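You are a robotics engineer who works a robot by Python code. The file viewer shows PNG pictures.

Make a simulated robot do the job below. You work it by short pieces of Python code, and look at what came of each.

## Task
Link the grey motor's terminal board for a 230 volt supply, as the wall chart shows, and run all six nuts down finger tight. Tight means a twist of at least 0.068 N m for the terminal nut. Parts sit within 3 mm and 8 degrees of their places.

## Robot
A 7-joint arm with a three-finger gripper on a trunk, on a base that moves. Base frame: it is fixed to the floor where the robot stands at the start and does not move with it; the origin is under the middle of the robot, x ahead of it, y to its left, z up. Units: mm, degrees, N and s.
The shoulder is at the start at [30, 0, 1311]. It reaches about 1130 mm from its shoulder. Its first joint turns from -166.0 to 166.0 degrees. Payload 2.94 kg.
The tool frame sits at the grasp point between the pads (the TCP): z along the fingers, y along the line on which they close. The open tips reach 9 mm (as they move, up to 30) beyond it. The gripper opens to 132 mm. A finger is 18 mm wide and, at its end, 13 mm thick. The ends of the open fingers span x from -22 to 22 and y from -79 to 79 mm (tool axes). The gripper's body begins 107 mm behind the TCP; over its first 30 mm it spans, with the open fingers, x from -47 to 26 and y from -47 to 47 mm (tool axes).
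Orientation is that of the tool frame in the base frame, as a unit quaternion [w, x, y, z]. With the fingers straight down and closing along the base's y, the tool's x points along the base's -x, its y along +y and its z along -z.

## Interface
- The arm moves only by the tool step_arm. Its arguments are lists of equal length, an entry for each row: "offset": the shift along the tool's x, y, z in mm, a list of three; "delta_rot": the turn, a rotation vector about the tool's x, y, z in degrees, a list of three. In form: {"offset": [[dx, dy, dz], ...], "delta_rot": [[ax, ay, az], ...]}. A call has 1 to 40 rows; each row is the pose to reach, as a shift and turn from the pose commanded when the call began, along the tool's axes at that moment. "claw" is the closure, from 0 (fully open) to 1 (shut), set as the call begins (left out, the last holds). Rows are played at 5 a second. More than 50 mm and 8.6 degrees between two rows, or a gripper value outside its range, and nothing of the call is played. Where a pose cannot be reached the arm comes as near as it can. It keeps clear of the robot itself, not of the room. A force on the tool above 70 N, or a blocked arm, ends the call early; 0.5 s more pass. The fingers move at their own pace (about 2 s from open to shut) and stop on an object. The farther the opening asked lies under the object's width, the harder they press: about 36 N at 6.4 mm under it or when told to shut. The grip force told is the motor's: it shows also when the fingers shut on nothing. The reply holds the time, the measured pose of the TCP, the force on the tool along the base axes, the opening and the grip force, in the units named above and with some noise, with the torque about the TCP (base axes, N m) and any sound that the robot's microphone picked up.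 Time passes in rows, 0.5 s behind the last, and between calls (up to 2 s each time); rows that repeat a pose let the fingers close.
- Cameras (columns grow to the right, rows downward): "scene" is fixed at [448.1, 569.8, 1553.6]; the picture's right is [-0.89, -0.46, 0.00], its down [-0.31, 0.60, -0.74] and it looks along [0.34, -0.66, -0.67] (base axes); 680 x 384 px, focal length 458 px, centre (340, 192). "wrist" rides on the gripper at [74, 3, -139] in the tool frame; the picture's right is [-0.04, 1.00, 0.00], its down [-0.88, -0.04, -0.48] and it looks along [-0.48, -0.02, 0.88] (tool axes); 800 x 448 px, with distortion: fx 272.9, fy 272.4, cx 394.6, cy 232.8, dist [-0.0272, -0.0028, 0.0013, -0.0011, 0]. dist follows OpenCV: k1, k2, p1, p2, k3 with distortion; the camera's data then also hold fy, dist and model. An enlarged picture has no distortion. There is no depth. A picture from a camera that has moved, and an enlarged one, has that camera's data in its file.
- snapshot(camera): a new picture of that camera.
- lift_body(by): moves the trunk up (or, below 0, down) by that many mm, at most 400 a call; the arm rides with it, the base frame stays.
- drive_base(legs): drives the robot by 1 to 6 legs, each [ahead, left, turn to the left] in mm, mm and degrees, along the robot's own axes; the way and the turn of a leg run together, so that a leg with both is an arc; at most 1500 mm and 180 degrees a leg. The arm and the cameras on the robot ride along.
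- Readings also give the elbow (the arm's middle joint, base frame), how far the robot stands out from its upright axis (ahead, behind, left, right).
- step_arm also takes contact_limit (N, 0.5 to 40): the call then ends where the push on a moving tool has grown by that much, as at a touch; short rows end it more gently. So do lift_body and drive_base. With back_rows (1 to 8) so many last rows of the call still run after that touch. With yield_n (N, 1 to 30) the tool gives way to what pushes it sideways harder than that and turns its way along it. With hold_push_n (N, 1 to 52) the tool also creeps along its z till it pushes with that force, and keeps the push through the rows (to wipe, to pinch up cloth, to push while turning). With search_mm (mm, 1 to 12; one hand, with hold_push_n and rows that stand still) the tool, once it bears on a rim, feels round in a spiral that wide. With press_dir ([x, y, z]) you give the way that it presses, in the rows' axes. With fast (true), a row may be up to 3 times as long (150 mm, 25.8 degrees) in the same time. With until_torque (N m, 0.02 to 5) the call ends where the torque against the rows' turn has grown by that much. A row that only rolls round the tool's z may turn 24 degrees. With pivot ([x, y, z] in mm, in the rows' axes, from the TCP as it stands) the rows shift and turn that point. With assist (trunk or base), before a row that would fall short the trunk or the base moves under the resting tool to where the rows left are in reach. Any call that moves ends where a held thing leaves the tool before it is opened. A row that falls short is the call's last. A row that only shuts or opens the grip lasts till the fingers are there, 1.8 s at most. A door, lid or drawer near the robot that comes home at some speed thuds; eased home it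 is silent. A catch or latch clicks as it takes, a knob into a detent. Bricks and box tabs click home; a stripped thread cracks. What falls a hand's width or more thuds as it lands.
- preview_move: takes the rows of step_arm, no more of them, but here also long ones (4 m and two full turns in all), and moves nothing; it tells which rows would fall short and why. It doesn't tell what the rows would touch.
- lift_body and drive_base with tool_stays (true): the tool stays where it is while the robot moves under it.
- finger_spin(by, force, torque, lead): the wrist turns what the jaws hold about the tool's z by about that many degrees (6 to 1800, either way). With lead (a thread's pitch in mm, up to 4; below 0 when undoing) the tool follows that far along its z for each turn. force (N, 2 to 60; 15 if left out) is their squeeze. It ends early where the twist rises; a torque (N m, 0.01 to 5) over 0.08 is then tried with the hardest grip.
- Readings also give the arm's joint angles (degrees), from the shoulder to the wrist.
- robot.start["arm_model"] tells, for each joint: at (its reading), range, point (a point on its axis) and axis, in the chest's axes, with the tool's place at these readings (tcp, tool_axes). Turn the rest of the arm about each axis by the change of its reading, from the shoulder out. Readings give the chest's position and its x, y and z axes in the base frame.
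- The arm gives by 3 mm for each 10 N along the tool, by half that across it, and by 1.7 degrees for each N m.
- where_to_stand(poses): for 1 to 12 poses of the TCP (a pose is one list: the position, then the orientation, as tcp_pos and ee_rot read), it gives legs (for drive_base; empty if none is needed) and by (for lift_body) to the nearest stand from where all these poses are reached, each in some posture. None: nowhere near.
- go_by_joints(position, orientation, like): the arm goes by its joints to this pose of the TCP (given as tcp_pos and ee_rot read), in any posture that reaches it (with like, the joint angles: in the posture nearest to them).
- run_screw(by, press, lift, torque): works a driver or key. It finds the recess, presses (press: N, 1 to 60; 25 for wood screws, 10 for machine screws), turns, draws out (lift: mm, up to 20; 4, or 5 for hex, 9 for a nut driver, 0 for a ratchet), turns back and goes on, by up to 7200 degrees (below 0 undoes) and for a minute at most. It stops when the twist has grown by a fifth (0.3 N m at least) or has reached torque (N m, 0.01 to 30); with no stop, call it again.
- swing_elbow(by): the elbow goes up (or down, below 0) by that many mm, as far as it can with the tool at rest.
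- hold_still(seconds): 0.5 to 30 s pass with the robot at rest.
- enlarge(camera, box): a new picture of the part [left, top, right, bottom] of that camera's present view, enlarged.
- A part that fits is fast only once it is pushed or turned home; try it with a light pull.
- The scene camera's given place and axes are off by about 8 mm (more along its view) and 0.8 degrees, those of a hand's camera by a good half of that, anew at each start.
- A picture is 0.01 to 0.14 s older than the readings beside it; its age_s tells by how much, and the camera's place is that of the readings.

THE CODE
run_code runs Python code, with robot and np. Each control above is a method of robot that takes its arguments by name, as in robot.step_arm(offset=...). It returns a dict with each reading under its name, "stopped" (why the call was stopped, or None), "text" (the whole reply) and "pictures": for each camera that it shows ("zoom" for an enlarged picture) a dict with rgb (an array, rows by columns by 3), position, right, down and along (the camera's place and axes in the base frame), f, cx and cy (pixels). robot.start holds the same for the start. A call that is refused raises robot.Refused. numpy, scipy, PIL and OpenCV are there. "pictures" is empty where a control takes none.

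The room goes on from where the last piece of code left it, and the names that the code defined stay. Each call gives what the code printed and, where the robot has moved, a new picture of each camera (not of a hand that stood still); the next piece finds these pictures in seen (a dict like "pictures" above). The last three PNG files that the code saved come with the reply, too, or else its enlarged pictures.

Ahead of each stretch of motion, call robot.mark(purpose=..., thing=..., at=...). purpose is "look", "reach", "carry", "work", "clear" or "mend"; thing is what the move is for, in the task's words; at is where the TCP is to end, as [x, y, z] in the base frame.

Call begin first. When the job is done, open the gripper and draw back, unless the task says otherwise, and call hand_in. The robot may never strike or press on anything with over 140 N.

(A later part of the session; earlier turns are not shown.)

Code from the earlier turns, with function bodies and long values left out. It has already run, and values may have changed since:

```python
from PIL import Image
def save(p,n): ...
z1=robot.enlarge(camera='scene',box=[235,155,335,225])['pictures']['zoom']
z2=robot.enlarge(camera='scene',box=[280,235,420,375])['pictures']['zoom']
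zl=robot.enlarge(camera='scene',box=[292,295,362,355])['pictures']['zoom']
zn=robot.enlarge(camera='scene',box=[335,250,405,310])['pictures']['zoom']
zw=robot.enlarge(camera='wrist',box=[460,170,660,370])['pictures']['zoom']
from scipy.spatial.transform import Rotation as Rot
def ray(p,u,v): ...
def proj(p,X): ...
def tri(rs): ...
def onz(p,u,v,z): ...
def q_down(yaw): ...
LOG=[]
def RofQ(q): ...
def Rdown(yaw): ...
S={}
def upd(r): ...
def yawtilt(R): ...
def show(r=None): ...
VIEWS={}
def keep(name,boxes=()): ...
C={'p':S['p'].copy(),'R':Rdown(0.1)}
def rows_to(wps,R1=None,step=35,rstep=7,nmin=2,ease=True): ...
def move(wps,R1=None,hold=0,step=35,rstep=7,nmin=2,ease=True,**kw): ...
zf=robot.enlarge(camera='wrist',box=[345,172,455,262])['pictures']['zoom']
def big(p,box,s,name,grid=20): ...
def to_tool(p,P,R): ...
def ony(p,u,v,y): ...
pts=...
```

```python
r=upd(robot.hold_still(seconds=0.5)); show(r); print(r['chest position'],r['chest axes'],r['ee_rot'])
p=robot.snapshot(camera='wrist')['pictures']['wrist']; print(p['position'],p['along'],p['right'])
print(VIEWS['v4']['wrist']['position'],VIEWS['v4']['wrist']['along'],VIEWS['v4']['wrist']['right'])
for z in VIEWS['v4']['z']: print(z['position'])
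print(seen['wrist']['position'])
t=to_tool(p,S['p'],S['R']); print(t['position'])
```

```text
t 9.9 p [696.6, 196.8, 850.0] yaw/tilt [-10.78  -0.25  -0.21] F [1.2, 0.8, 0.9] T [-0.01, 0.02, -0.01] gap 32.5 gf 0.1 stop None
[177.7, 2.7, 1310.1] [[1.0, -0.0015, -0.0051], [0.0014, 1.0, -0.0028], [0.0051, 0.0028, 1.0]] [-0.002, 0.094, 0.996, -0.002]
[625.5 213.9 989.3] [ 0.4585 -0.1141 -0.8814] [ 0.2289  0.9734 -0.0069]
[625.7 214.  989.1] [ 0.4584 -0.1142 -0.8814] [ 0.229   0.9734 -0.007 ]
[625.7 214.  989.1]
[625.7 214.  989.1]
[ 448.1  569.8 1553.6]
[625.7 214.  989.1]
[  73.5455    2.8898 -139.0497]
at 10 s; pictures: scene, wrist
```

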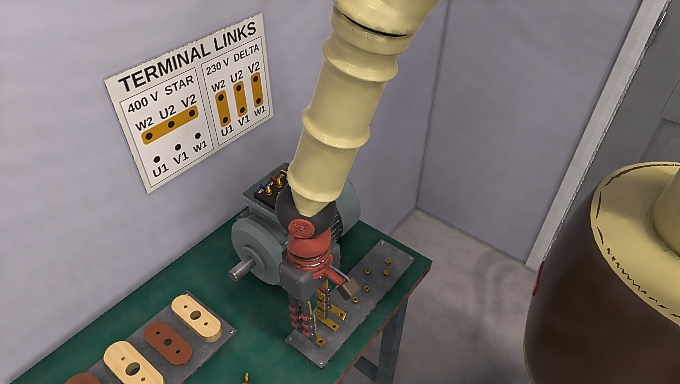

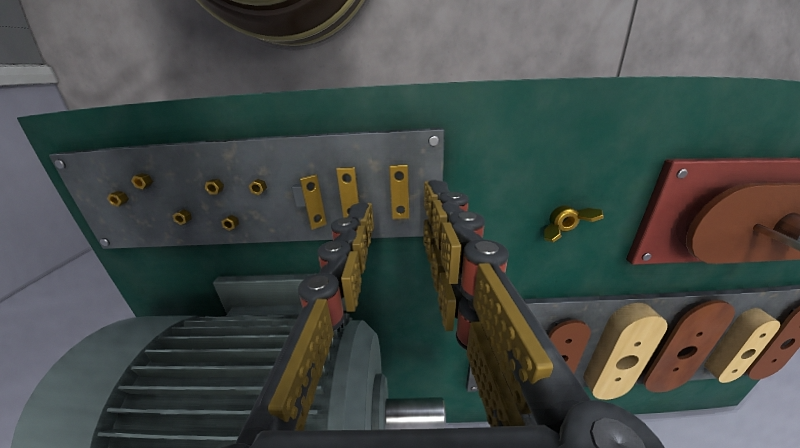

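```python
from scipy.ndimage import map_coordinates, gaussian_filter
from scipy.optimize import least_squares, minimize
from PIL import ImageDraw
def projN(p,X):
    d=np.atleast_2d(X)-p['position']; w=d@p['along']
    return np.c_[p['cx']+p['f']*(d@p['right'])/w,p['cy']+p['f']*(d@p['down'])/w]
def gold(p):
    a=p['rgb'].astype(float); return gaussian_filter(0.6*a[...,0]+0.4*a[...,1],0.7)
def fitcirc(p,uv,z,rad,n=(0,0,1),sign=1,rng=3,G=None):
    # centre pixel of a circle of about that radius; sign=1: brighter outside
    G=gold(p) if G is None else G
    X=onz(p,*uv,z); n=np.array(n,float); n/=np.linalg.norm(n)
    e1=np.cross([0,1,0],n); e1/=np.linalg.norm(e1); e2=np.cross(n,e1)
    th=np.linspace(0,2*np.pi,72,endpoint=False); U=np.outer(np.cos(th),e1)+np.outer(np.sin(th),e2)
    c=projN(p,X)[0]; E=projN(p,X+rad*U)-c; N=E/np.linalg.norm(E,axis=1)[:,None]
    def sc(a):
        Q=c+a[:2]+E*a[2]
        o=map_coordinates(G,(Q+N*1.0).T[::-1],order=1); i=map_coordinates(G,(Q-N*1.0).T[::-1],order=1)
        return -np.mean(np.sqrt(np.maximum(sign*(o-i),0)+1))
    best=min(((sc(np.array([a,b,s])),a,b,s) for a in np.arange(-rng,rng+.1,1) for b in np.arange(-rng,rng+.1,1) for s in(0.92,0.96,1,1.04,1.08)))
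    a=minimize(sc,best[1:],method='Nelder-Mead',options={'initial_simplex':np.array(best[1:])+np.r_[[[0,0,0]],np.diag([.5,.5,.02])]}).x
    return c+a[:2],a[2]*rad,c+a[:2]+E*a[2]
V=VIEWS
obs=[] # (name, view, pic, uv)
def add(view,pic,d):
    for k,uv in d.items(): obs.append([k,view,pic,np.array(uv,float)])
add('v1',V['v1']['z'][0],{k:v[1] for k,v in pts.items()})
add('v2',V['v2']['z'][0],{k:v[2] for k,v in pts.items()})
add('v3',V['v3']['z'][0],{'n1':(233,216),'n2':(332,158),'n3':(439,281),'n4':(595,301),'n5':(568,179),'n6':(710,180),'s1':(52,92),'s2':(142,368)})
add('v3',V['v3']['z'][1],{'h1n':(569,188),'h1f':(556,321),'h2n':(377,198),'h2f':(373,328),'s3':(701,60),'s4':(657,403)})
add('v4',V['v4']['z'][0],{'h1n':(596,186),'h1f':(602,321),'h2n':(389,194),'s3':(734,47)})
add('v4',V['v4']['z'][1],{'n1':(65,282),'n2':(166,214),'n3':(331,356),'n4':(523,378),'n5':(459,239),'n6':(631,242)})
add('sc',zn,{'n1':(457,66),'n2':(442,140),'n3':(323,131),'n4':(231,198),'n5':(318,244),'n6':(245,316),'s1':(598,51)})
add('sc',zl,{'h1f':(225,241),'h1n':(298,295),'h2f':(312,147),'h2n':(385,198),'s4':(106,278)})
add('sc',z2,{'s2':(429,19),'s3':(260,348)})
tiles=[]
for o in obs:
    k=o[0]; z,rad,sg={'n':(788,3.1,1),'h':(790,3.6,1),'s':(782,3.6,-1)}[k[0]]
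    c,rr,Q=fitcirc(o[2],o[3],z,rad,sign=sg); o.append(c); o.append(rr)
    im=Image.fromarray(o[2]['rgb']).crop((int(c[0])-30,int(c[1])-30,int(c[0])+30,int(c[1])+30)).resize((150,150),Image.BICUBIC); d=ImageDraw.Draw(im)
    for q in Q[::3]:
        x,y=(q-np.floor(c)+30.5)*2.5; d.point([x,y],fill=(255,0,0)); d.point([x+1,y],fill=(255,0,0))
    d.text((2,2),f'{k} {o[1]} {rr:.2f}',fill=(0,255,255)); tiles.append(im)
def sheet(tiles,nc,name):
    w,h=tiles[0].size; im=Image.new('RGB',(w*nc,h*((len(tiles)+nc-1)//nc)))
    for i,t in enumerate(tiles): im.paste(t,(i%nc*w,i//nc*h))
    im.save(name)
sheet(tiles,10,'a.png')
```

```text
at 10 s; pictures: a.png
```

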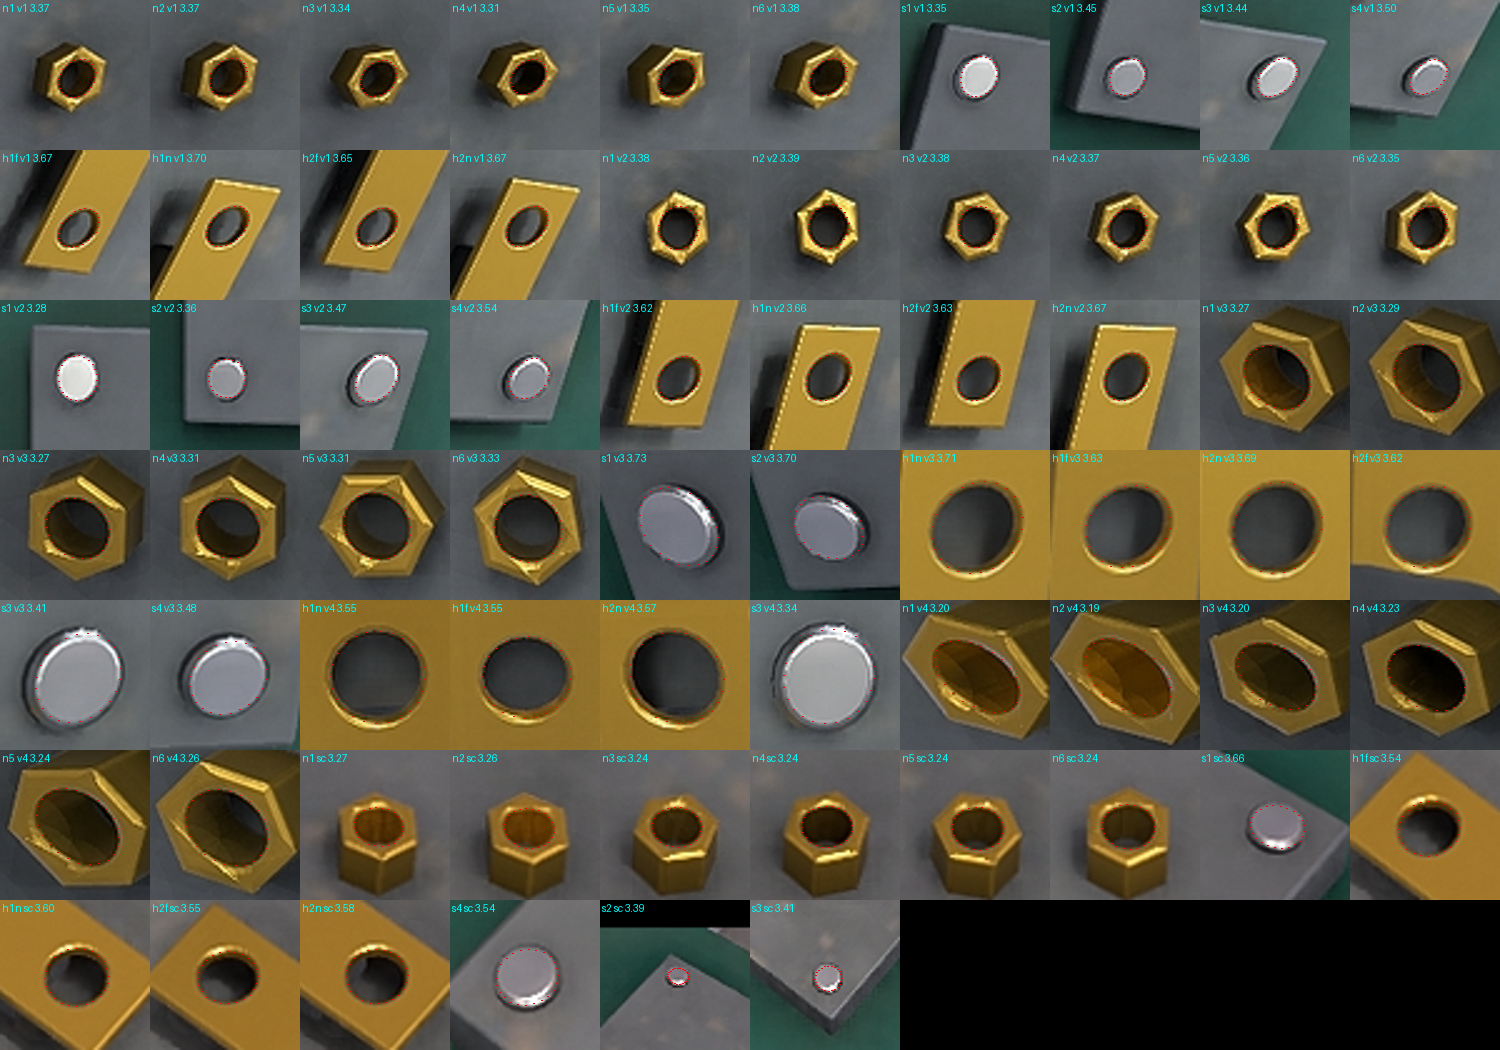

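```python
def camR(p):
    M=np.c_[p['right'],p['down'],p['along']]; U,_,Vt=np.linalg.svd(M); return U@Vt
def corr(p,e):
    # e: shift (camera axes, mm) and turn (camera axes, deg)
    M=camR(p); q=dict(p); q['position']=np.array(p['position'])+M@e[:3]
    M2=M@Rot.from_rotvec(e[3:6],degrees=True).as_matrix(); q['right'],q['down'],q['along']=M2.T; return q
# nominal mount of the wrist camera in the tool frame
MP=np.array([73.8,3.3,-139.15]); MR=camR({'right':np.array([-0.0431,0.9991,0.0]),'along':np.array([-0.4754,-0.0205,0.8795]),'down':np.cross([-0.4754,-0.0205,0.8795],[-0.0431,0.9991,0.0])})
def tool_of(p):
    R=camR(p)@MR.T; return np.array(p['position'])-R@MP,Rot.from_matrix(R)
def with_tool(p,P,R):
    q=dict(p); q['position']=P+R.apply(MP); q['right'],q['down'],q['along']=(R.as_matrix()@MR).T; return q
def BA(obs,use_tcp=False,sp=0.25,sr=0.04,verbose=True,extra=None):
    names=sorted({o[0] for o in obs}); views=sorted({o[1] for o in obs if o[1]!='sc'})
    X0=np.array([tri([ray(o[2],*o[4]) for o in obs if o[0]==n])[0] for n in names])
    pics=[with_tool(o[2],V[o[1]]['p'],V[o[1]]['R']) if use_tcp and o[1]!='sc' else o[2] for o in obs]
    def un(x): return x[:6],x[6:12],x[12:12+6*len(views)].reshape(-1,6),x[12+6*len(views):].reshape(-1,3)
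    def res(x):
        ew,es,ev,X=un(x); r=[]
        for o,p in zip(obs,pics):
            q=corr(p,es if o[1]=='sc' else ew+ev[views.index(o[1])])
            Xi=X[names.index(o[0])]; dist=np.linalg.norm(Xi-q['position'])
            r+=list((projN(q,Xi)[0]-o[4])*dist/q['f']/(0.3 if o[0][0]=='s' else 0.12))
        r+=list(ew/np.array([3,3,3,.5,.5,.5]))+list(es/np.array([6,6,10,.8,.8,.8]))+list((ev/np.array([sp]*3+[sr]*3)).ravel())
        if extra: r+=list(extra(ew,es,dict(zip(names,X))))
        return np.array(r)
    s=least_squares(res,np.r_[np.zeros(12+6*len(views)),X0.ravel()],loss='soft_l1')
    ew,es,ev,X=un(s.x); cov=np.linalg.inv(s.jac.T@s.jac); sd=np.sqrt(np.diag(cov))
    if verbose:
        print('cost',s.cost,'ew',ew,'+-',sd[:6],'\nes',es,'+-',sd[6:12]); print(dict(zip(views,np.round(ev,2).tolist())))
    return ew,es,dict(zip(names,X)),dict(zip(views,ev))
np.set_printoptions(precision=2,suppress=True,linewidth=170)
for ut in (False,True):
    ew,es,PT,EV=BA(obs,ut)
    for k,x in PT.items(): print(k,x,end='; ')
    print('\npitch',np.linalg.norm(PT['h1f']-PT['h1n']),np.linalg.norm(PT['h2f']-PT['h2n']))
    print('cam in tool',MP+MR@ew[:3])
```

```text
cost 6.519083024009426 ew [ 1.43 -0.03  0.78 -0.02  0.13 -0.53] +- [3.   2.72 2.95 0.21 0.1  0.17] 
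es [ 1.06 -2.65 -4.52 -0.16 -0.64 -0.56] +- [4.18 4.2  3.53 0.24 0.25 0.17]
{'v1': [-0.0, -0.03, -0.03, 0.01, -0.0, 0.03], 'v2': [0.04, 0.0, 0.03, -0.0, 0.01, -0.01], 'v3': [-0.07, 0.06, 0.03, -0.01, -0.03, -0.06], 'v4': [0.04, -0.03, -0.02, -0.0, 0.02, 0.02]}
h1f [712.03 198.95 786.82]; h1n [684.58 203.78 786.64]; h2f [705.15 159.64 786.77]; h2n [677.69 164.52 786.6 ]; n1 [651.96 -30.5  784.85]; n2 [643.68   0.31 784.7 ]; n3 [679.85  15.14 784.96]; n4 [694.06  53.71 785.01]; n5 [661.72  56.74 784.81]; n6 [670.    91.46 784.78]; s1 [614.07 -64.29 778.03]; s2 [686.67 -77.2  778.62]; s3 [666.6  234.36 778.25]; s4 [739.31 221.51 778.67]; 
pitch 27.86522630964295 27.892163822673055
cam in tool [  73.39    4.71 -138.45]
cost 6.841322326395737 ew [ 0.18 -0.28  1.15  0.27  0.17 -0.35] +- [2.7  2.78 3.12 0.22 0.1  0.17] 
es [ 0.38 -5.55 -5.   -0.42 -0.51 -0.49] +- [4.07 4.68 3.53 0.26 0.25 0.17]
{'v1': [0.01, 0.07, 0.0, -0.02, 0.01, 0.03], 'v2': [0.01, -0.21, 0.01, 0.04, -0.01, 0.01], 'v3': [-0.08, 0.03, -0.24, 0.0, -0.02, -0.02], 'v4': [0.06, 0.06, 0.21, -0.01, 0.03, -0.02]}
h1f [711.25 198.98 785.04]; h1n [683.72 203.91 784.99]; h2f [704.25 159.58 784.86]; h2n [676.71 164.55 784.83]; n1 [650.46 -31.05 782.25]; n2 [642.22  -0.1  782.3 ]; n3 [678.55  14.69 782.5 ]; n4 [692.89  53.35 782.69]; n5 [660.44  56.48 782.63]; n6 [668.83  91.29 782.73]; s1 [612.31 -64.88 775.45]; s2 [685.18 -78.01 775.68]; s3 [665.71 234.67 776.75]; s4 [738.62 221.55 776.83]; 
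pitch 27.962979160394077 27.98539150739177
cam in tool [  73.49    3.46 -138.01]
at 10 s; pictures: none, as the robot has not moved
```

```python
def intool(p,e):
    q=with_tool(p,np.zeros(3),Rot.identity()); return corr(q,e)
def fing(ew):
    t=intool(zf,ew); g=16.25
    edge=[ony(t,521,60,g),ony(t,519.5,178,g),ony(t,518,248,g),ony(t,516.7,355,g),ony(t,260.5,165,-g),ony(t,270,278,-g)]
    zt=np.mean([e[2] for e in edge])
    xs=[onz(t,u,v,zt)[0] for u,v in[(525,45),(521,188),(522,236),(518,366),(256,154),(268,288)]]
    return np.array(edge),zt,np.array(xs)
def extra(ew,es,P):
    edge,zt,xs=fing(ew); r=list((edge[:,2]-zt)/1.0)
    r+=[(xs[0]+xs[3])/0.6,(xs[1]+xs[2])/0.6,(xs[4]+xs[5])/0.6]
    zs_=np.array([P['n%d'%i][2] for i in range(1,7)]); r+=list((zs_-zs_.mean())/0.1)
    zs_=np.array([P['s%d'%i][2] for i in range(1,5)]); r+=list((zs_-zs_.mean())/0.2)
    r+=[(np.linalg.norm(P['h1f']-P['h1n'])-28)/0.05,(np.linalg.norm(P['h2f']-P['h2n'])-28)/0.05]
    return r
for ut in (True,False):
    ew,es,PT,EV=BA(obs,ut,extra=extra)
    for k,x in PT.items(): print(k,x,end='; ')
    print('\ncam in tool',MP+MR@ew[:3]); print(fing(ew))
print(tool_of(V['v4']['wrist'])[0],yawtilt(tool_of(V['v4']['wrist'])[1]))
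for k in ['v0','v1','v2','v3','v4']: print(k,tool_of(V[k]['wrist'])[0]-V[k]['p'],np.array(yawtilt(tool_of(V[k]['wrist'])[1])),np.array(yawtilt(V[k]['R'])))
```

```text
cost 9.722060990636752 ew [-2.66  1.04  2.21  0.38  0.07 -0.38] +- [0.19 1.78 3.25 0.13 0.07 0.09] 
es [-0.88 -6.84 -3.55 -0.36 -0.39 -0.61] +- [3.01 4.42 2.77 0.22 0.18 0.15]
{'v1': [0.06, 0.06, -0.04, -0.01, 0.03, 0.05], 'v2': [0.01, -0.14, -0.0, 0.03, -0.01, 0.02], 'v3': [-0.1, 0.11, -0.18, -0.01, -0.03, -0.03], 'v4': [0.03, -0.03, 0.33, -0.0, 0.02, -0.04]}
h1f [711.88 195.39 783.85]; h1n [684.32 200.34 783.85]; h2f [704.83 155.92 783.81]; h2n [677.27 160.91 783.83]; n1 [650.87 -34.83 781.96]; n2 [642.63  -3.87 781.95]; n3 [679.    10.9  781.99]; n4 [693.38  49.58 782.01]; n5 [660.9   52.71 782.01]; n6 [669.32  87.55 781.99]; s1 [612.68 -68.64 775.44]; s2 [685.54 -81.81 775.47]; s3 [666.29 231.16 775.5 ]; s4 [739.27 217.98 775.49]; 
cam in tool [  71.95    0.56 -137.7 ]
(array([[ 20.37,  16.25,  20.51],
       [  5.1 ,  16.25,  20.14],
       [ -4.96,  16.25,  20.7 ],
       [-20.79,  16.25,  20.27],
       [  7.99, -16.25,  20.24],
       [ -8.12, -16.25,  20.59]]), np.float64(20.41036743874508), array([ 22.25,   3.61,  -3.12, -22.61,   9.42,  -9.49]))
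cost 11.216023617296846 ew [-2.64  0.88  1.66  0.24  0.06 -0.41] +- [0.19 1.64 2.99 0.12 0.06 0.1 ] 
es [ 0.34 -7.51 -1.9  -0.36 -0.43 -0.62] +- [3.03 4.38 2.62 0.22 0.18 0.15]
{'v1': [-0.07, -0.06, -0.15, 0.04, 0.01, 0.04], 'v2': [0.02, 0.02, 0.14, -0.02, -0.0, -0.01], 'v3': [-0.05, 0.14, 0.07, -0.02, -0.02, -0.06], 'v4': [0.11, -0.11, -0.07, 0.01, 0.02, 0.01]}
h1f [711.37 194.81 785.82]; h1n [683.85 199.7  785.81]; h2f [704.38 155.49 785.8 ]; h2n [676.85 160.43 785.81]; n1 [650.66 -34.6  784.08]; n2 [642.45  -3.75 784.02]; n3 [678.67  10.98 784.08]; n4 [692.98  49.53 784.08]; n5 [660.62  52.64 784.06]; n6 [668.99  87.35 784.03]; s1 [612.64 -68.3  777.5 ]; s2 [685.26 -81.41 777.55]; s3 [665.92 230.35 777.5 ]; s4 [738.66 217.35 777.53]; 
cam in tool [  72.35    0.6  -138.11]
(array([[ 20.36,  16.25,  20.09],
       [  5.12,  16.25,  19.6 ],
       [ -4.92,  16.25,  20.09],
       [-20.7 ,  16.25,  19.54],
       [  8.02, -16.25,  19.63],
       [ -8.13, -16.25,  20.02]]), np.float64(19.829956734146396), array([ 22.3 ,   3.64,  -3.09, -22.61,   9.43,  -9.5 ]))
[696.82 196.14 849.66] (np.float64(-10.765223132436914), np.float64(-0.3153161064327966), np.float64(-0.34048657293550366))
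v0 [1.46 1.55 0.62] [ 0.05 -0.02  0.12] [ 0.   -0.11 -0.11]
v1 [-0.04  1.66 -0.47] [-0.11 -0.01  0.  ] [-0.11  0.    0.  ]
v2 [-1.53  0.72  0.09] [-6.36 -0.21 -0.01] [-6.31 -0.23  0.01]
v3 [-0.86 -0.37  0.58] [-10.81  -0.18  -0.16] [-10.78  -0.25  -0.21]
v4 [ 0.12 -0.76 -0.14] [-10.77  -0.32  -0.34] [-10.78  -0.25  -0.21]
at 10 s; pictures: none, as the robot has not moved
```

```python
EW,ES=ew.copy(),es.copy()
def W(p): return corr(p,EW)
def SC(p): return corr(p,ES)
def now():
    p=robot.snapshot(camera='wrist')['pictures']['wrist']; return tool_of(p)
def goto(wps,R1=None,**kw):
    # waypoints are true places; the present offset between command and measured pose is carried along
    P,R=now(); dp=C['p']-P; dR=C['R']*R.inv()
    return move([np.array(w,float)+dp for w in wps],None if R1 is None else dR*R1,**kw)
def claw(g): return float(np.clip(1-(g+0.5)/132,0,1))
def where():
    P,R=now(); print('cam-derived',P,np.round(yawtilt(R),2),'cmd',C['p'],np.round(yawtilt(C['R']),2)); return P,R
robot.mark(purpose='reach',thing='first link',at=[697.6,197.3,802.5])
r=goto([[697.6,197.25,825],[697.6,197.25,802.5]],Rdown(-10.07),claw=claw(23),step=14,hold=1)
where()
v=keep('v5',[('wrist',[335,160,465,270]),('scene',[285,305,355,360])])
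```

```text
t 11.3 p [698.5, 198.6, 801.8] yaw/tilt [-10.33   0.03   0.34] F [0.0, 0.7, -0.4] T [0.01, 0.01, 0.05] gap 24.1 gf 0.0 stop None
cam-derived [697.74 198.19 803.55] [-10.22   0.08   0.38] cmd [694.96 196.19 802.63] [-10.01   0.31   0.34]
at 11 s; pictures: scene, wrist, 049_zoom.png, 050_zoom.png
```

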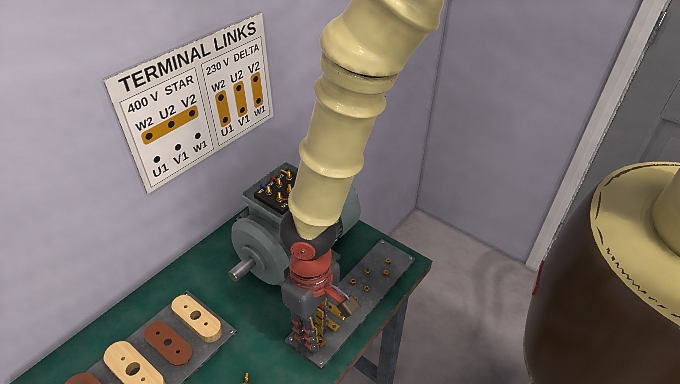

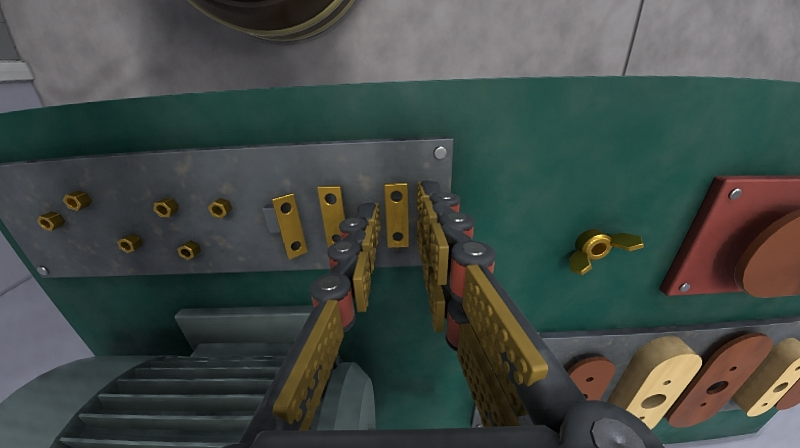

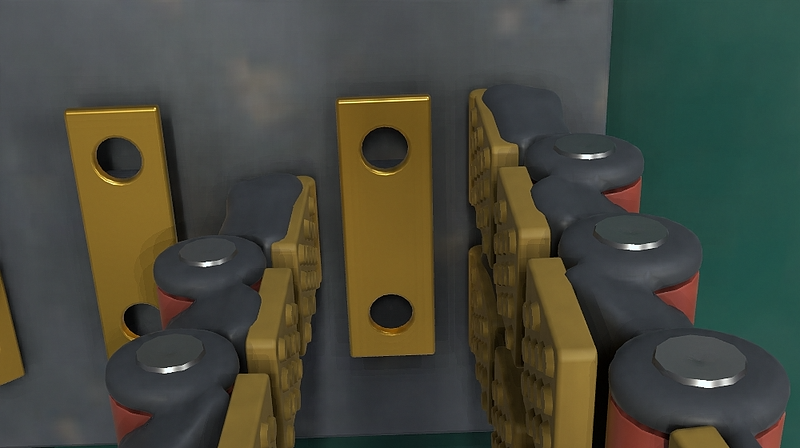

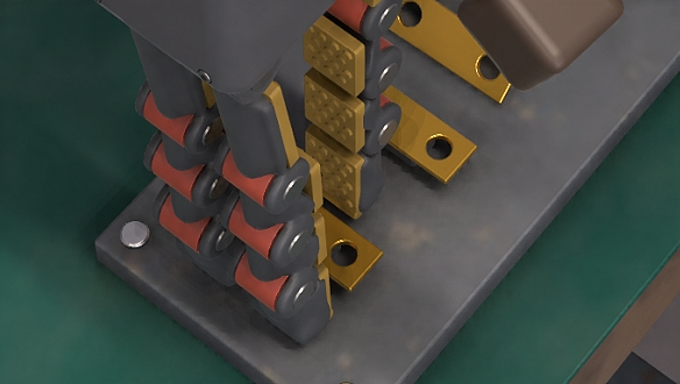

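```python
zz=V['v5']['z'][0]; t=intool(zz,EW)
c1,r1,_=fitcirc(W(zz),(385,150),785.8,3.6); c2,r2,_=fitcirc(W(zz),(391,315),785.8,3.6)
print(c1,r1,c2,r2,'pred',projN(W(zz),[PT['h1n'],PT['h1f']]))
print('pred w/ tcp',projN(W(with_tool(zz,S['p'],S['R'])),[PT['h1n'],PT['h1f']]))
for z in(15,16,17,18,19): 
    a,b=onz(t,*c1,z),onz(t,*c2,z); print(z,a,b,np.linalg.norm(a-b))
g=12.05
print([ony(t,470,100,g),ony(t,470,195,g),ony(t,469,255,g),ony(t,469,350,g),ony(t,316,185,-g),ony(t,322,275,-g)])
print([onz(t,u,v,20)[:2] for u,v in[(475,89),(470,203),(474,246),(470,355),(310,176),(320,283)]])
# scene check: thumb pad's lower near corner, near finger pad corner
sc=SC(V['v5']['z'][1]); P,R=now()
for zt_ in (18,20,22): print(zt_,projN(sc,P+R.apply([[9.4,-12.05,zt_],[-9.4,-12.05,zt_],[22.4,12.05,zt_]])).ravel())
print(projN(sc,[PT['h1n'],PT['h2n'],PT['s4']]))
print([onz(W(zz),u,v,785.8) for u,v in[(337,98),(430,96),(436,356),(351,357)]])
big(sc,(240,120,440,360),4,'a.png')
```

```text
[384.53 149.72] 3.5883030829352913 [390.75 310.99] 3.2708875314693966 pred [[383.2  148.97]
 [389.51 312.67]]
pred w/ tcp [[379.37 149.06]
 [386.37 314.5 ]]
15 [14.84 -0.87 15.  ] [-12.2   -0.79  15.  ] 27.045272851636106
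16 [14.47 -0.88 16.  ] [-12.76  -0.8   16.  ] 27.221916540078325
17 [14.09 -0.89 17.  ] [-13.31  -0.81  17.  ] 27.398560228520548
18 [13.71 -0.9  18.  ] [-13.86  -0.82  18.  ] 27.575203916962778
19 [13.34 -0.91 19.  ] [-14.41  -0.82  19.  ] 27.75184760540501
[array([20.06, 12.05, 20.77]), array([ 5.04, 12.05, 20.11]), array([-6.15, 12.05, 21.88]), array([-23.56,  12.05,  21.21]), array([  5.51, -12.05,  25.06]), array([-10.48, -12.05,  24.92])]
[array([21.97, 12.73]), array([ 3.74, 12.05]), array([-3.67, 12.7 ]), array([-23.82,  12.13]), array([  9.1 , -12.48]), array([ -9.41, -12.08])]
18 [356.79 214.96 303.22 175.48 335.56 308.79]
20 [356.93 218.91 303.44 179.45 335.74 312.69]
22 [357.07 222.85 303.66 183.41 335.92 316.57]
[[343.28 253.58]
 [438.04 147.61]
 [133.69 233.92]]
[array([674.71, 194.77, 785.8 ]), array([677.33, 208.09, 785.8 ]), array([721.02, 200.59, 785.8 ]), array([718.19, 186.87, 785.8 ])]
at 11 s; pictures: a.png
```

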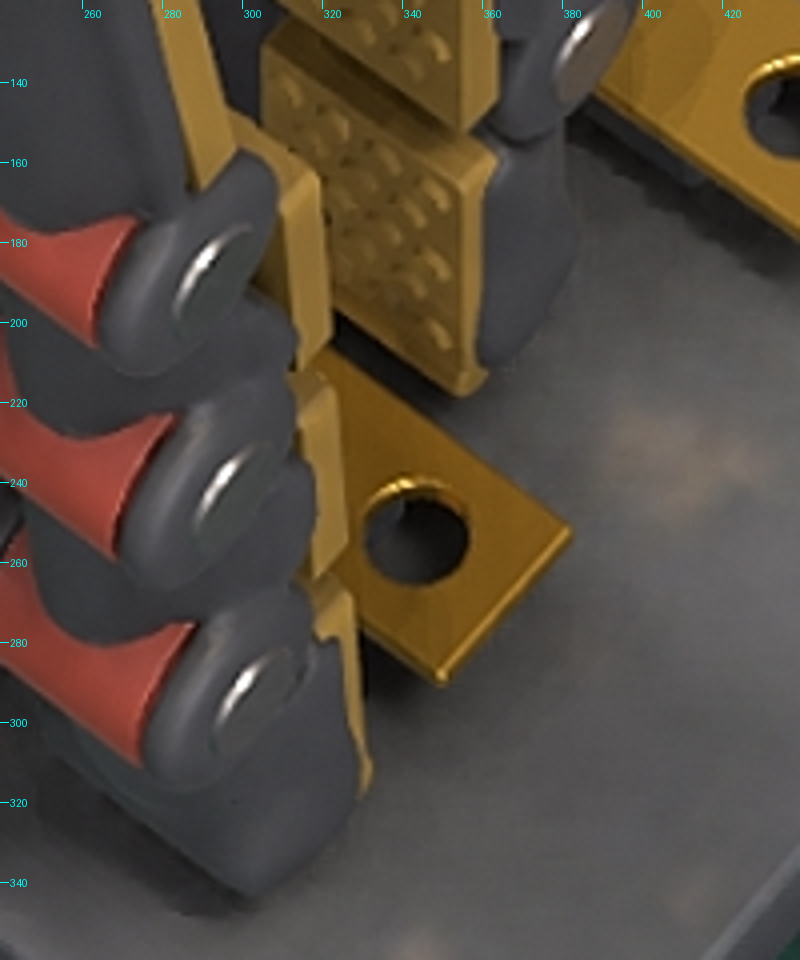

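```python
r=goto([[697.6,197.3,801.8]],Rdown(-10.07))
where()
def grip(g,n=3):
    r=upd(robot.step_arm(offset=[[0,0,0]]*n,delta_rot=[[0,0,0]]*n,claw=claw(g))); show(r); return r
r=grip(9.5,2)
where()
v=keep('v6',[('wrist',[335,160,465,270]),('scene',[285,305,355,360])])
```

```text
t 12.0 p [696.7, 197.8, 801.6] yaw/tilt [-10.33   0.23  -0.02] F [-0.4, 0.2, -0.7] T [-0.05, -0.03, 0.01] gap 24.1 gf 0.1 stop None
cam-derived [696.89 197.28 801.6 ] [-10.25   0.27  -0.02] cmd [694.82 195.3  800.89] [-9.86  0.23 -0.04]
t 13.1 p [697.2, 197.9, 801.2] yaw/tilt [-10.33   0.22  -0.13] F [-0.1, 0.0, -1.0] T [0.01, -0.01, -0.01] gap 14.1 gf 17.8 stop None
cam-derived [698.12 196.86 801.54] [-10.35   0.17  -0.26] cmd [694.82 195.3  800.89] [-9.86  0.23 -0.04]
at 13 s; pictures: scene, wrist, 059_zoom.png, 060_zoom.png
```

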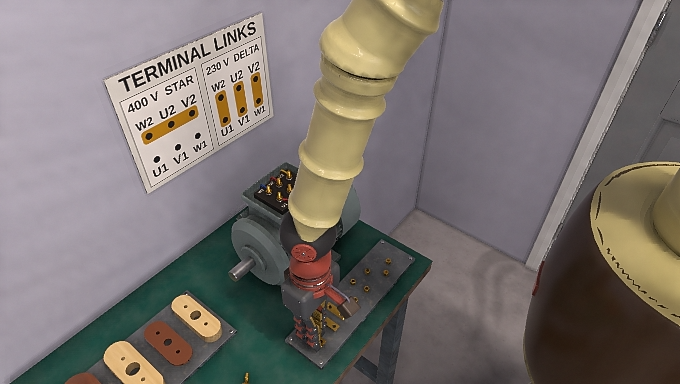

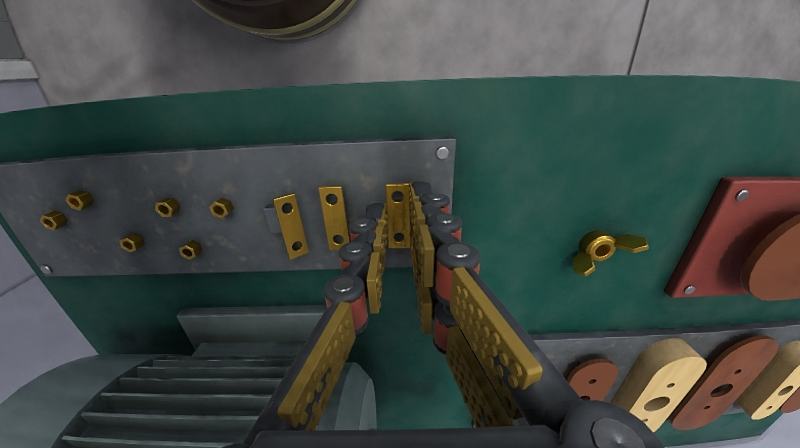

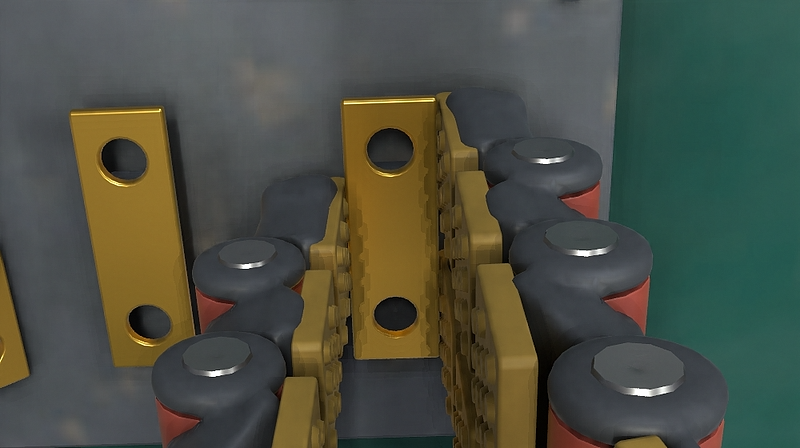

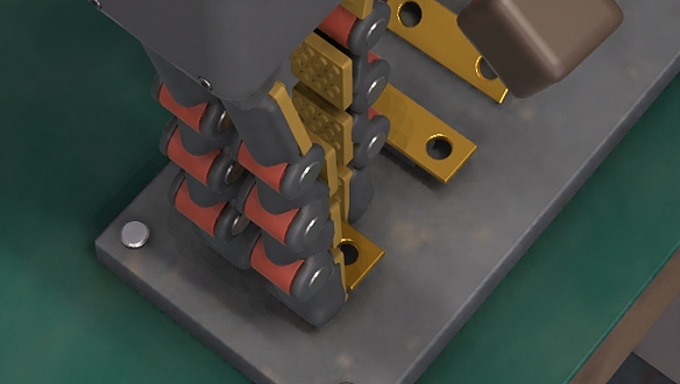

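```python
zz=V['v6']['z'][0]
print(fitcirc(W(zz),(122,162),785.8,3.6)[0],projN(W(zz),PT['h2n']),projN(W(with_tool(zz,S['p'],S['R'])),PT['h2n']))
robot.mark(purpose='carry',thing='first link',at=[795,140,1045])
r=goto([[698,197,840],[705,192,960],[740,170,1035],[795,140,1045]],Rdown(-10.5),step=42,hold=1)
where()
v=keep('v7',[('wrist',[230,210,360,320]),('wrist',[335,160,465,270]),('scene',[240,155,330,225])])
```

```text
[123.29 161.39] [[123.51 159.06]] [[117.98 167.05]]
t 16.0 p [792.0, 142.3, 1046.5] yaw/tilt [-10.21  -0.1    0.12] F [-0.5, -0.7, 0.7] T [0.02, 0.0, -0.02] gap 14.1 gf 17.3 stop None
cam-derived [ 794.22  140.71 1046.33] [-10.22  -0.13   0.19] cmd [ 791.71  138.44 1044.35] [-10.01   0.06   0.22]
at 16 s; pictures: scene, wrist, 066_zoom.png, 067_zoom.png, 068_zoom.png
```

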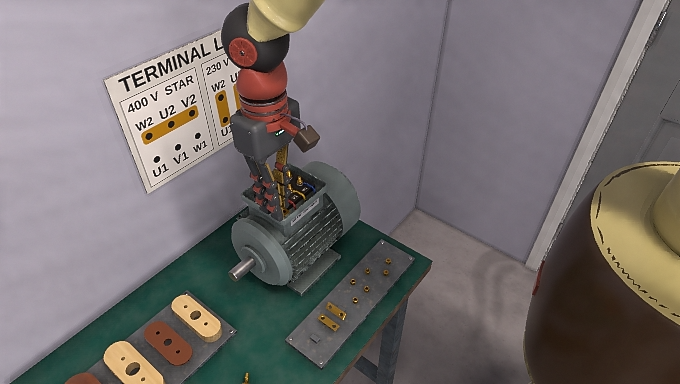

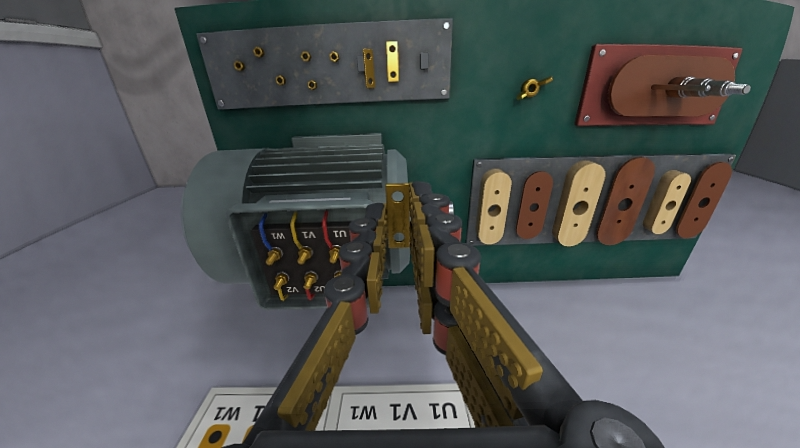

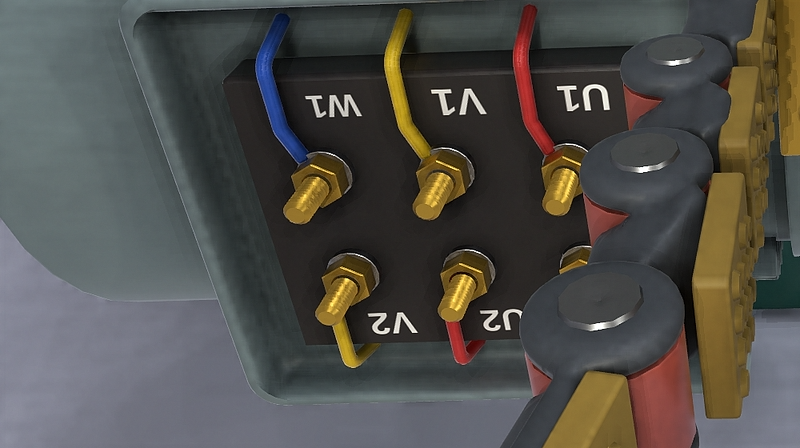

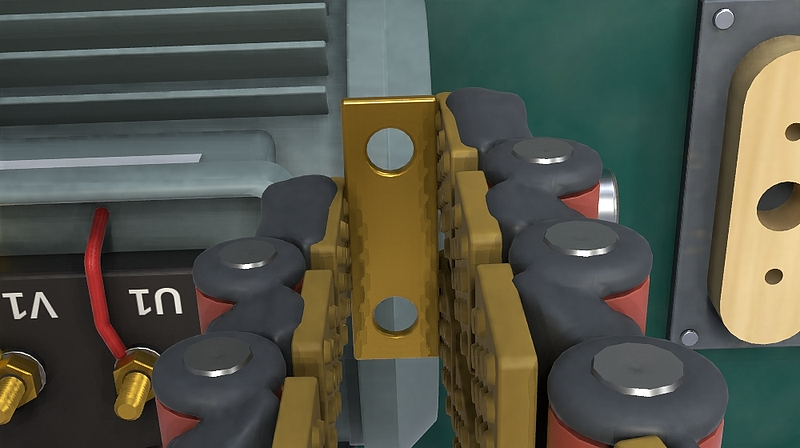

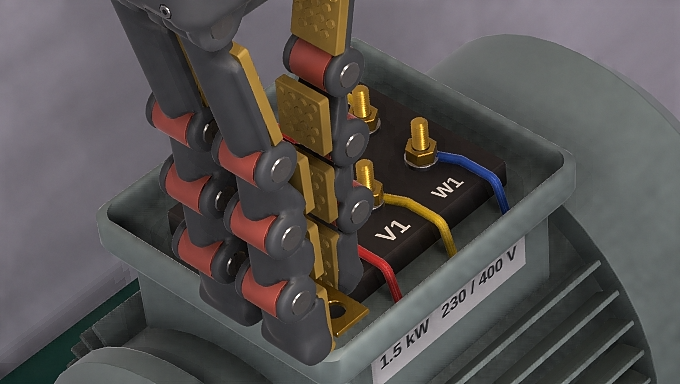

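```python
big(V['v7']['z'][0],(270,130,610,350),4,'a.png'); big(z1,(220,70,460,270),5,'b.png')
```

```text
at 16 s; pictures: a.png, b.png
```

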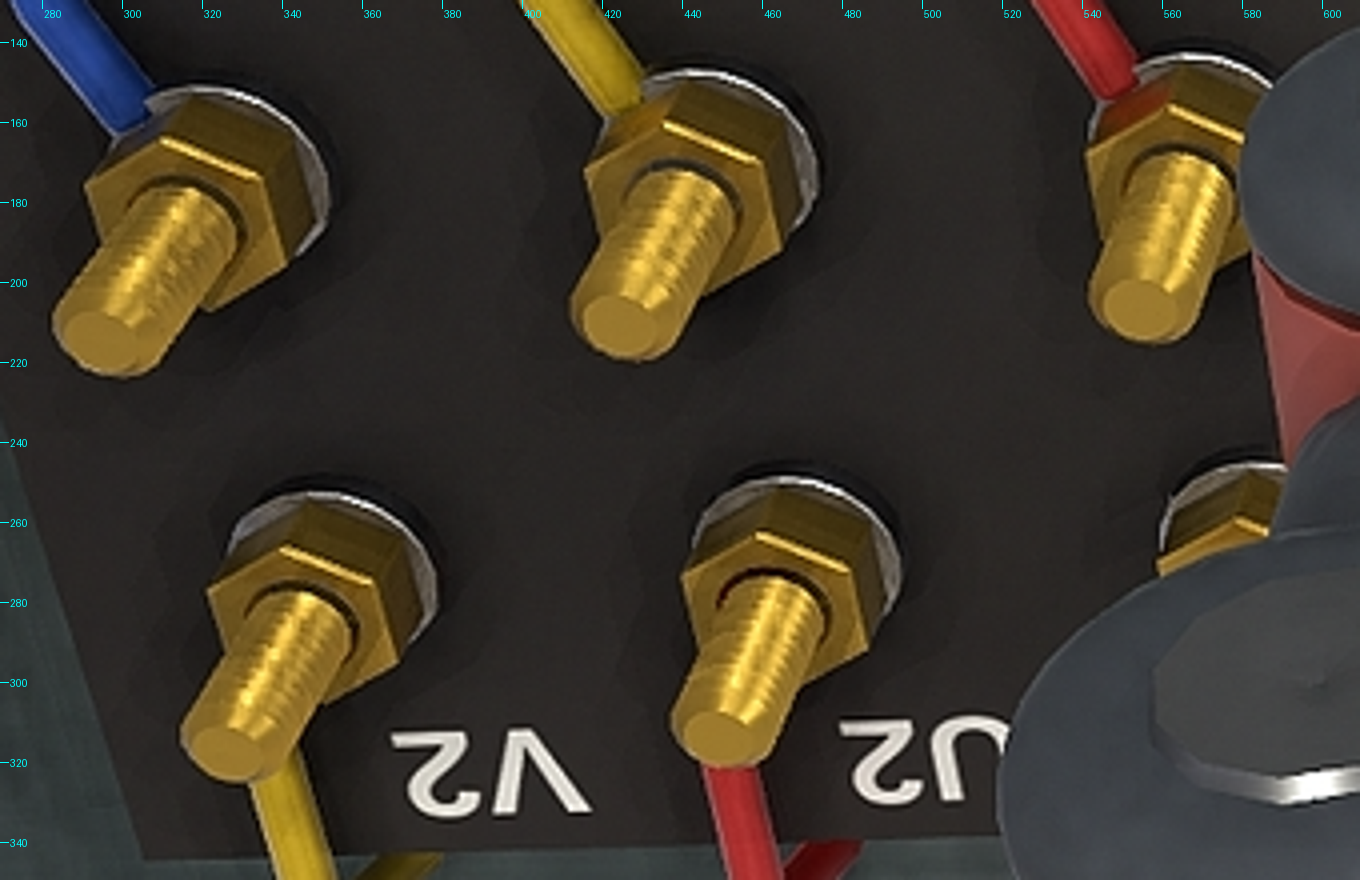

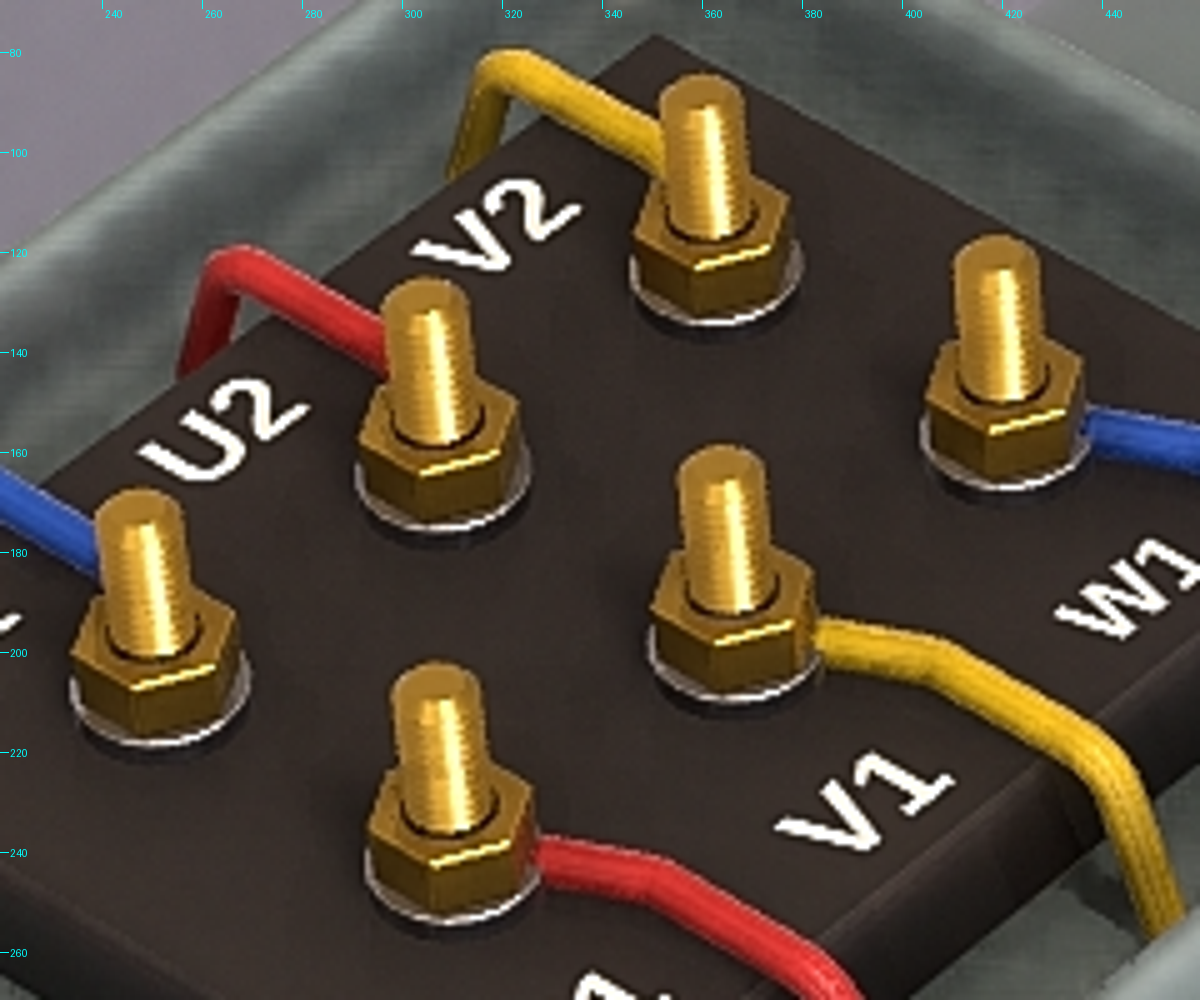

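```python
w7=V['v7']['z'][0]
tipw={'W1':(294.5,215.75),'V1':(424.5,211.25),'U1':(554.5,207),'V2':(325.5,317.75),'U2':(448.5,314)}
tips={'V2':(359.7,87.9),'W1':(418.9,120.3),'U2':(304.5,128.7),'V1':(364.1,162.3),'W2':(247.3,170.9),'U1':(306.7,205.7)}
for k in tipw: print(k,tri([ray(W(w7),*tipw[k]),ray(SC(z1),*tips[k])]))
seatw={'V2':(345.25,286),'U2':(463.25,282.6),'W1':(316.1,186),'V1':(440.6,181.75)}
seats={'V2':(361.9,114.2),'W1':(420.4,146.5),'U2':(307.2,154.1),'V1':(366.1,187.5)}
for k in seatw: print('seat',k,tri([ray(W(w7),*seatw[k]),ray(SC(z1),*seats[k])]))
# link in the hand
zz=V['v7']['z'][1]; t=intool(zz,EW)
big(zz,(320,80,460,370),4,'a.png')
print([onz(t,u,v,16) for u,v in[(390,151),(396,317)]])
```

```text
W1 (array([831.91,  15.41, 985.07]), [1.142968624251319, 1.142968624251361])
V1 (array([834.94,  45.54, 988.12]), [1.20110612656126, 1.2011061265613636])
U1 (array([839.41,  73.61, 988.92]), [1.1200364900337139, 1.1200364900335067])
V2 (array([856.53,  14.21, 989.68]), [1.0792209875232917, 1.0792209875232586])
U2 (array([861.14,  41.96, 990.06]), [1.0753980420464286, 1.0753980420466445])
seat V2 (array([858.19,  12.47, 975.48]), [1.2446934469272466, 1.2446934469274344])
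seat U2 (array([861.74,  41.55, 977.75]), [1.173588303600031, 1.1735883036000854])
seat W1 (array([832.71,  14.5 , 971.73]), [1.0947352265246484, 1.0947352265246848])
seat V1 (array([835.25,  45.32, 976.04]), [1.1287456302273207, 1.1287456302270888])
[array([14.24, -0.08, 16.  ]), array([-13.88,   0.01,  16.  ])]
at 16 s; pictures: a.png
```

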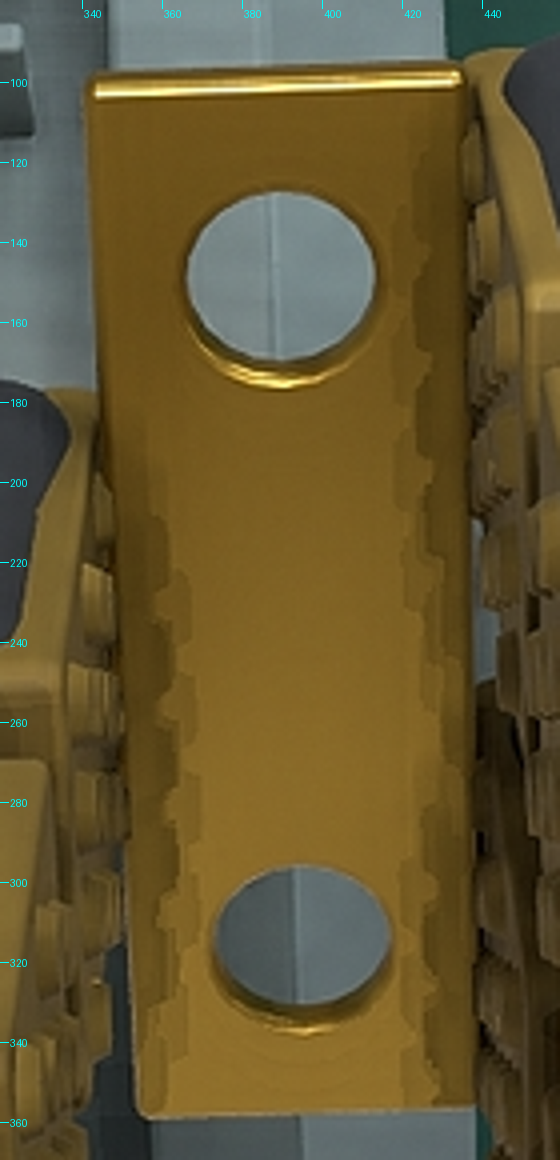

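```python
GRID={'W2':(14,28),'U2':(14,0),'V2':(14,-28),'U1':(-14,28),'V1':(-14,0),'W1':(-14,-28)}
def stud(B,k,dz=0):
    c,s=np.cos(np.radians(B[3])),np.sin(np.radians(B[3])); a,b=GRID[k]
    return np.array([B[0]+c*a-s*b,B[1]+s*a+c*b,B[2]+dz])
def fitboard(sets,B0=(840,45,992,-10.5,-13)):
    def res(B):
        r=[]
        for p,tp,se in sets:
            for k,uv in tp.items(): X=stud(B,k); r+=list((projN(p,X)[0]-uv)*np.linalg.norm(X-p['position'])/p['f'])
            for k,uv in se.items(): X=stud(B,k,B[4]); r+=list((projN(p,X)[0]-uv)*np.linalg.norm(X-p['position'])/p['f'])
        return np.r_[r,(B[4]+13)*0.01]
    s=least_squares(res,B0); print('board',s.x,'rms',np.sqrt(np.mean(s.fun**2))); return s.x
B=fitboard([(W(w7),tipw,seatw)]); fitboard([(SC(z1),tips,seats)])
print(stud(B,'V2'),stud(B,'W1'))
```

```text
board [849.52  43.57 989.06 -10.19 -11.65] rms 0.06763235594418512
board [848.65  41.65 986.41 -10.17 -11.96] rms 0.08839548017792231
[858.35  13.53 989.06] [830.79  18.49 989.06]
at 16 s; pictures: none, as the robot has not moved
```

```python
tgt=(stud(B,'V2')+stud(B,'W1'))/2
robot.mark(purpose='carry',thing='first link',at=[tgt[0],tgt[1],1020])
r=goto([[835,40,1035],[tgt[0],tgt[1],1020]],Rdown(-10.2),step=30,hold=2)
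where()
v=keep('v8',[('wrist',[335,160,465,270]),('wrist',[420,150,560,290]),('scene',[250,155,330,215])])
```

```text
t 18.2 p [845.8, 14.9, 1018.7] yaw/tilt [-10.21   0.25   0.21] F [-0.1, -0.2, 0.2] T [0.0, -0.01, 0.01] gap 14.1 gf 17.7 stop None
cam-derived [ 843.51   13.62 1017.55] [-10.21   0.19   0.14] cmd [ 842.05   13.74 1018.01] [-9.99  0.19  0.03]
at 18 s; pictures: scene, wrist, 074_zoom.png, 075_zoom.png, 076_zoom.png
```

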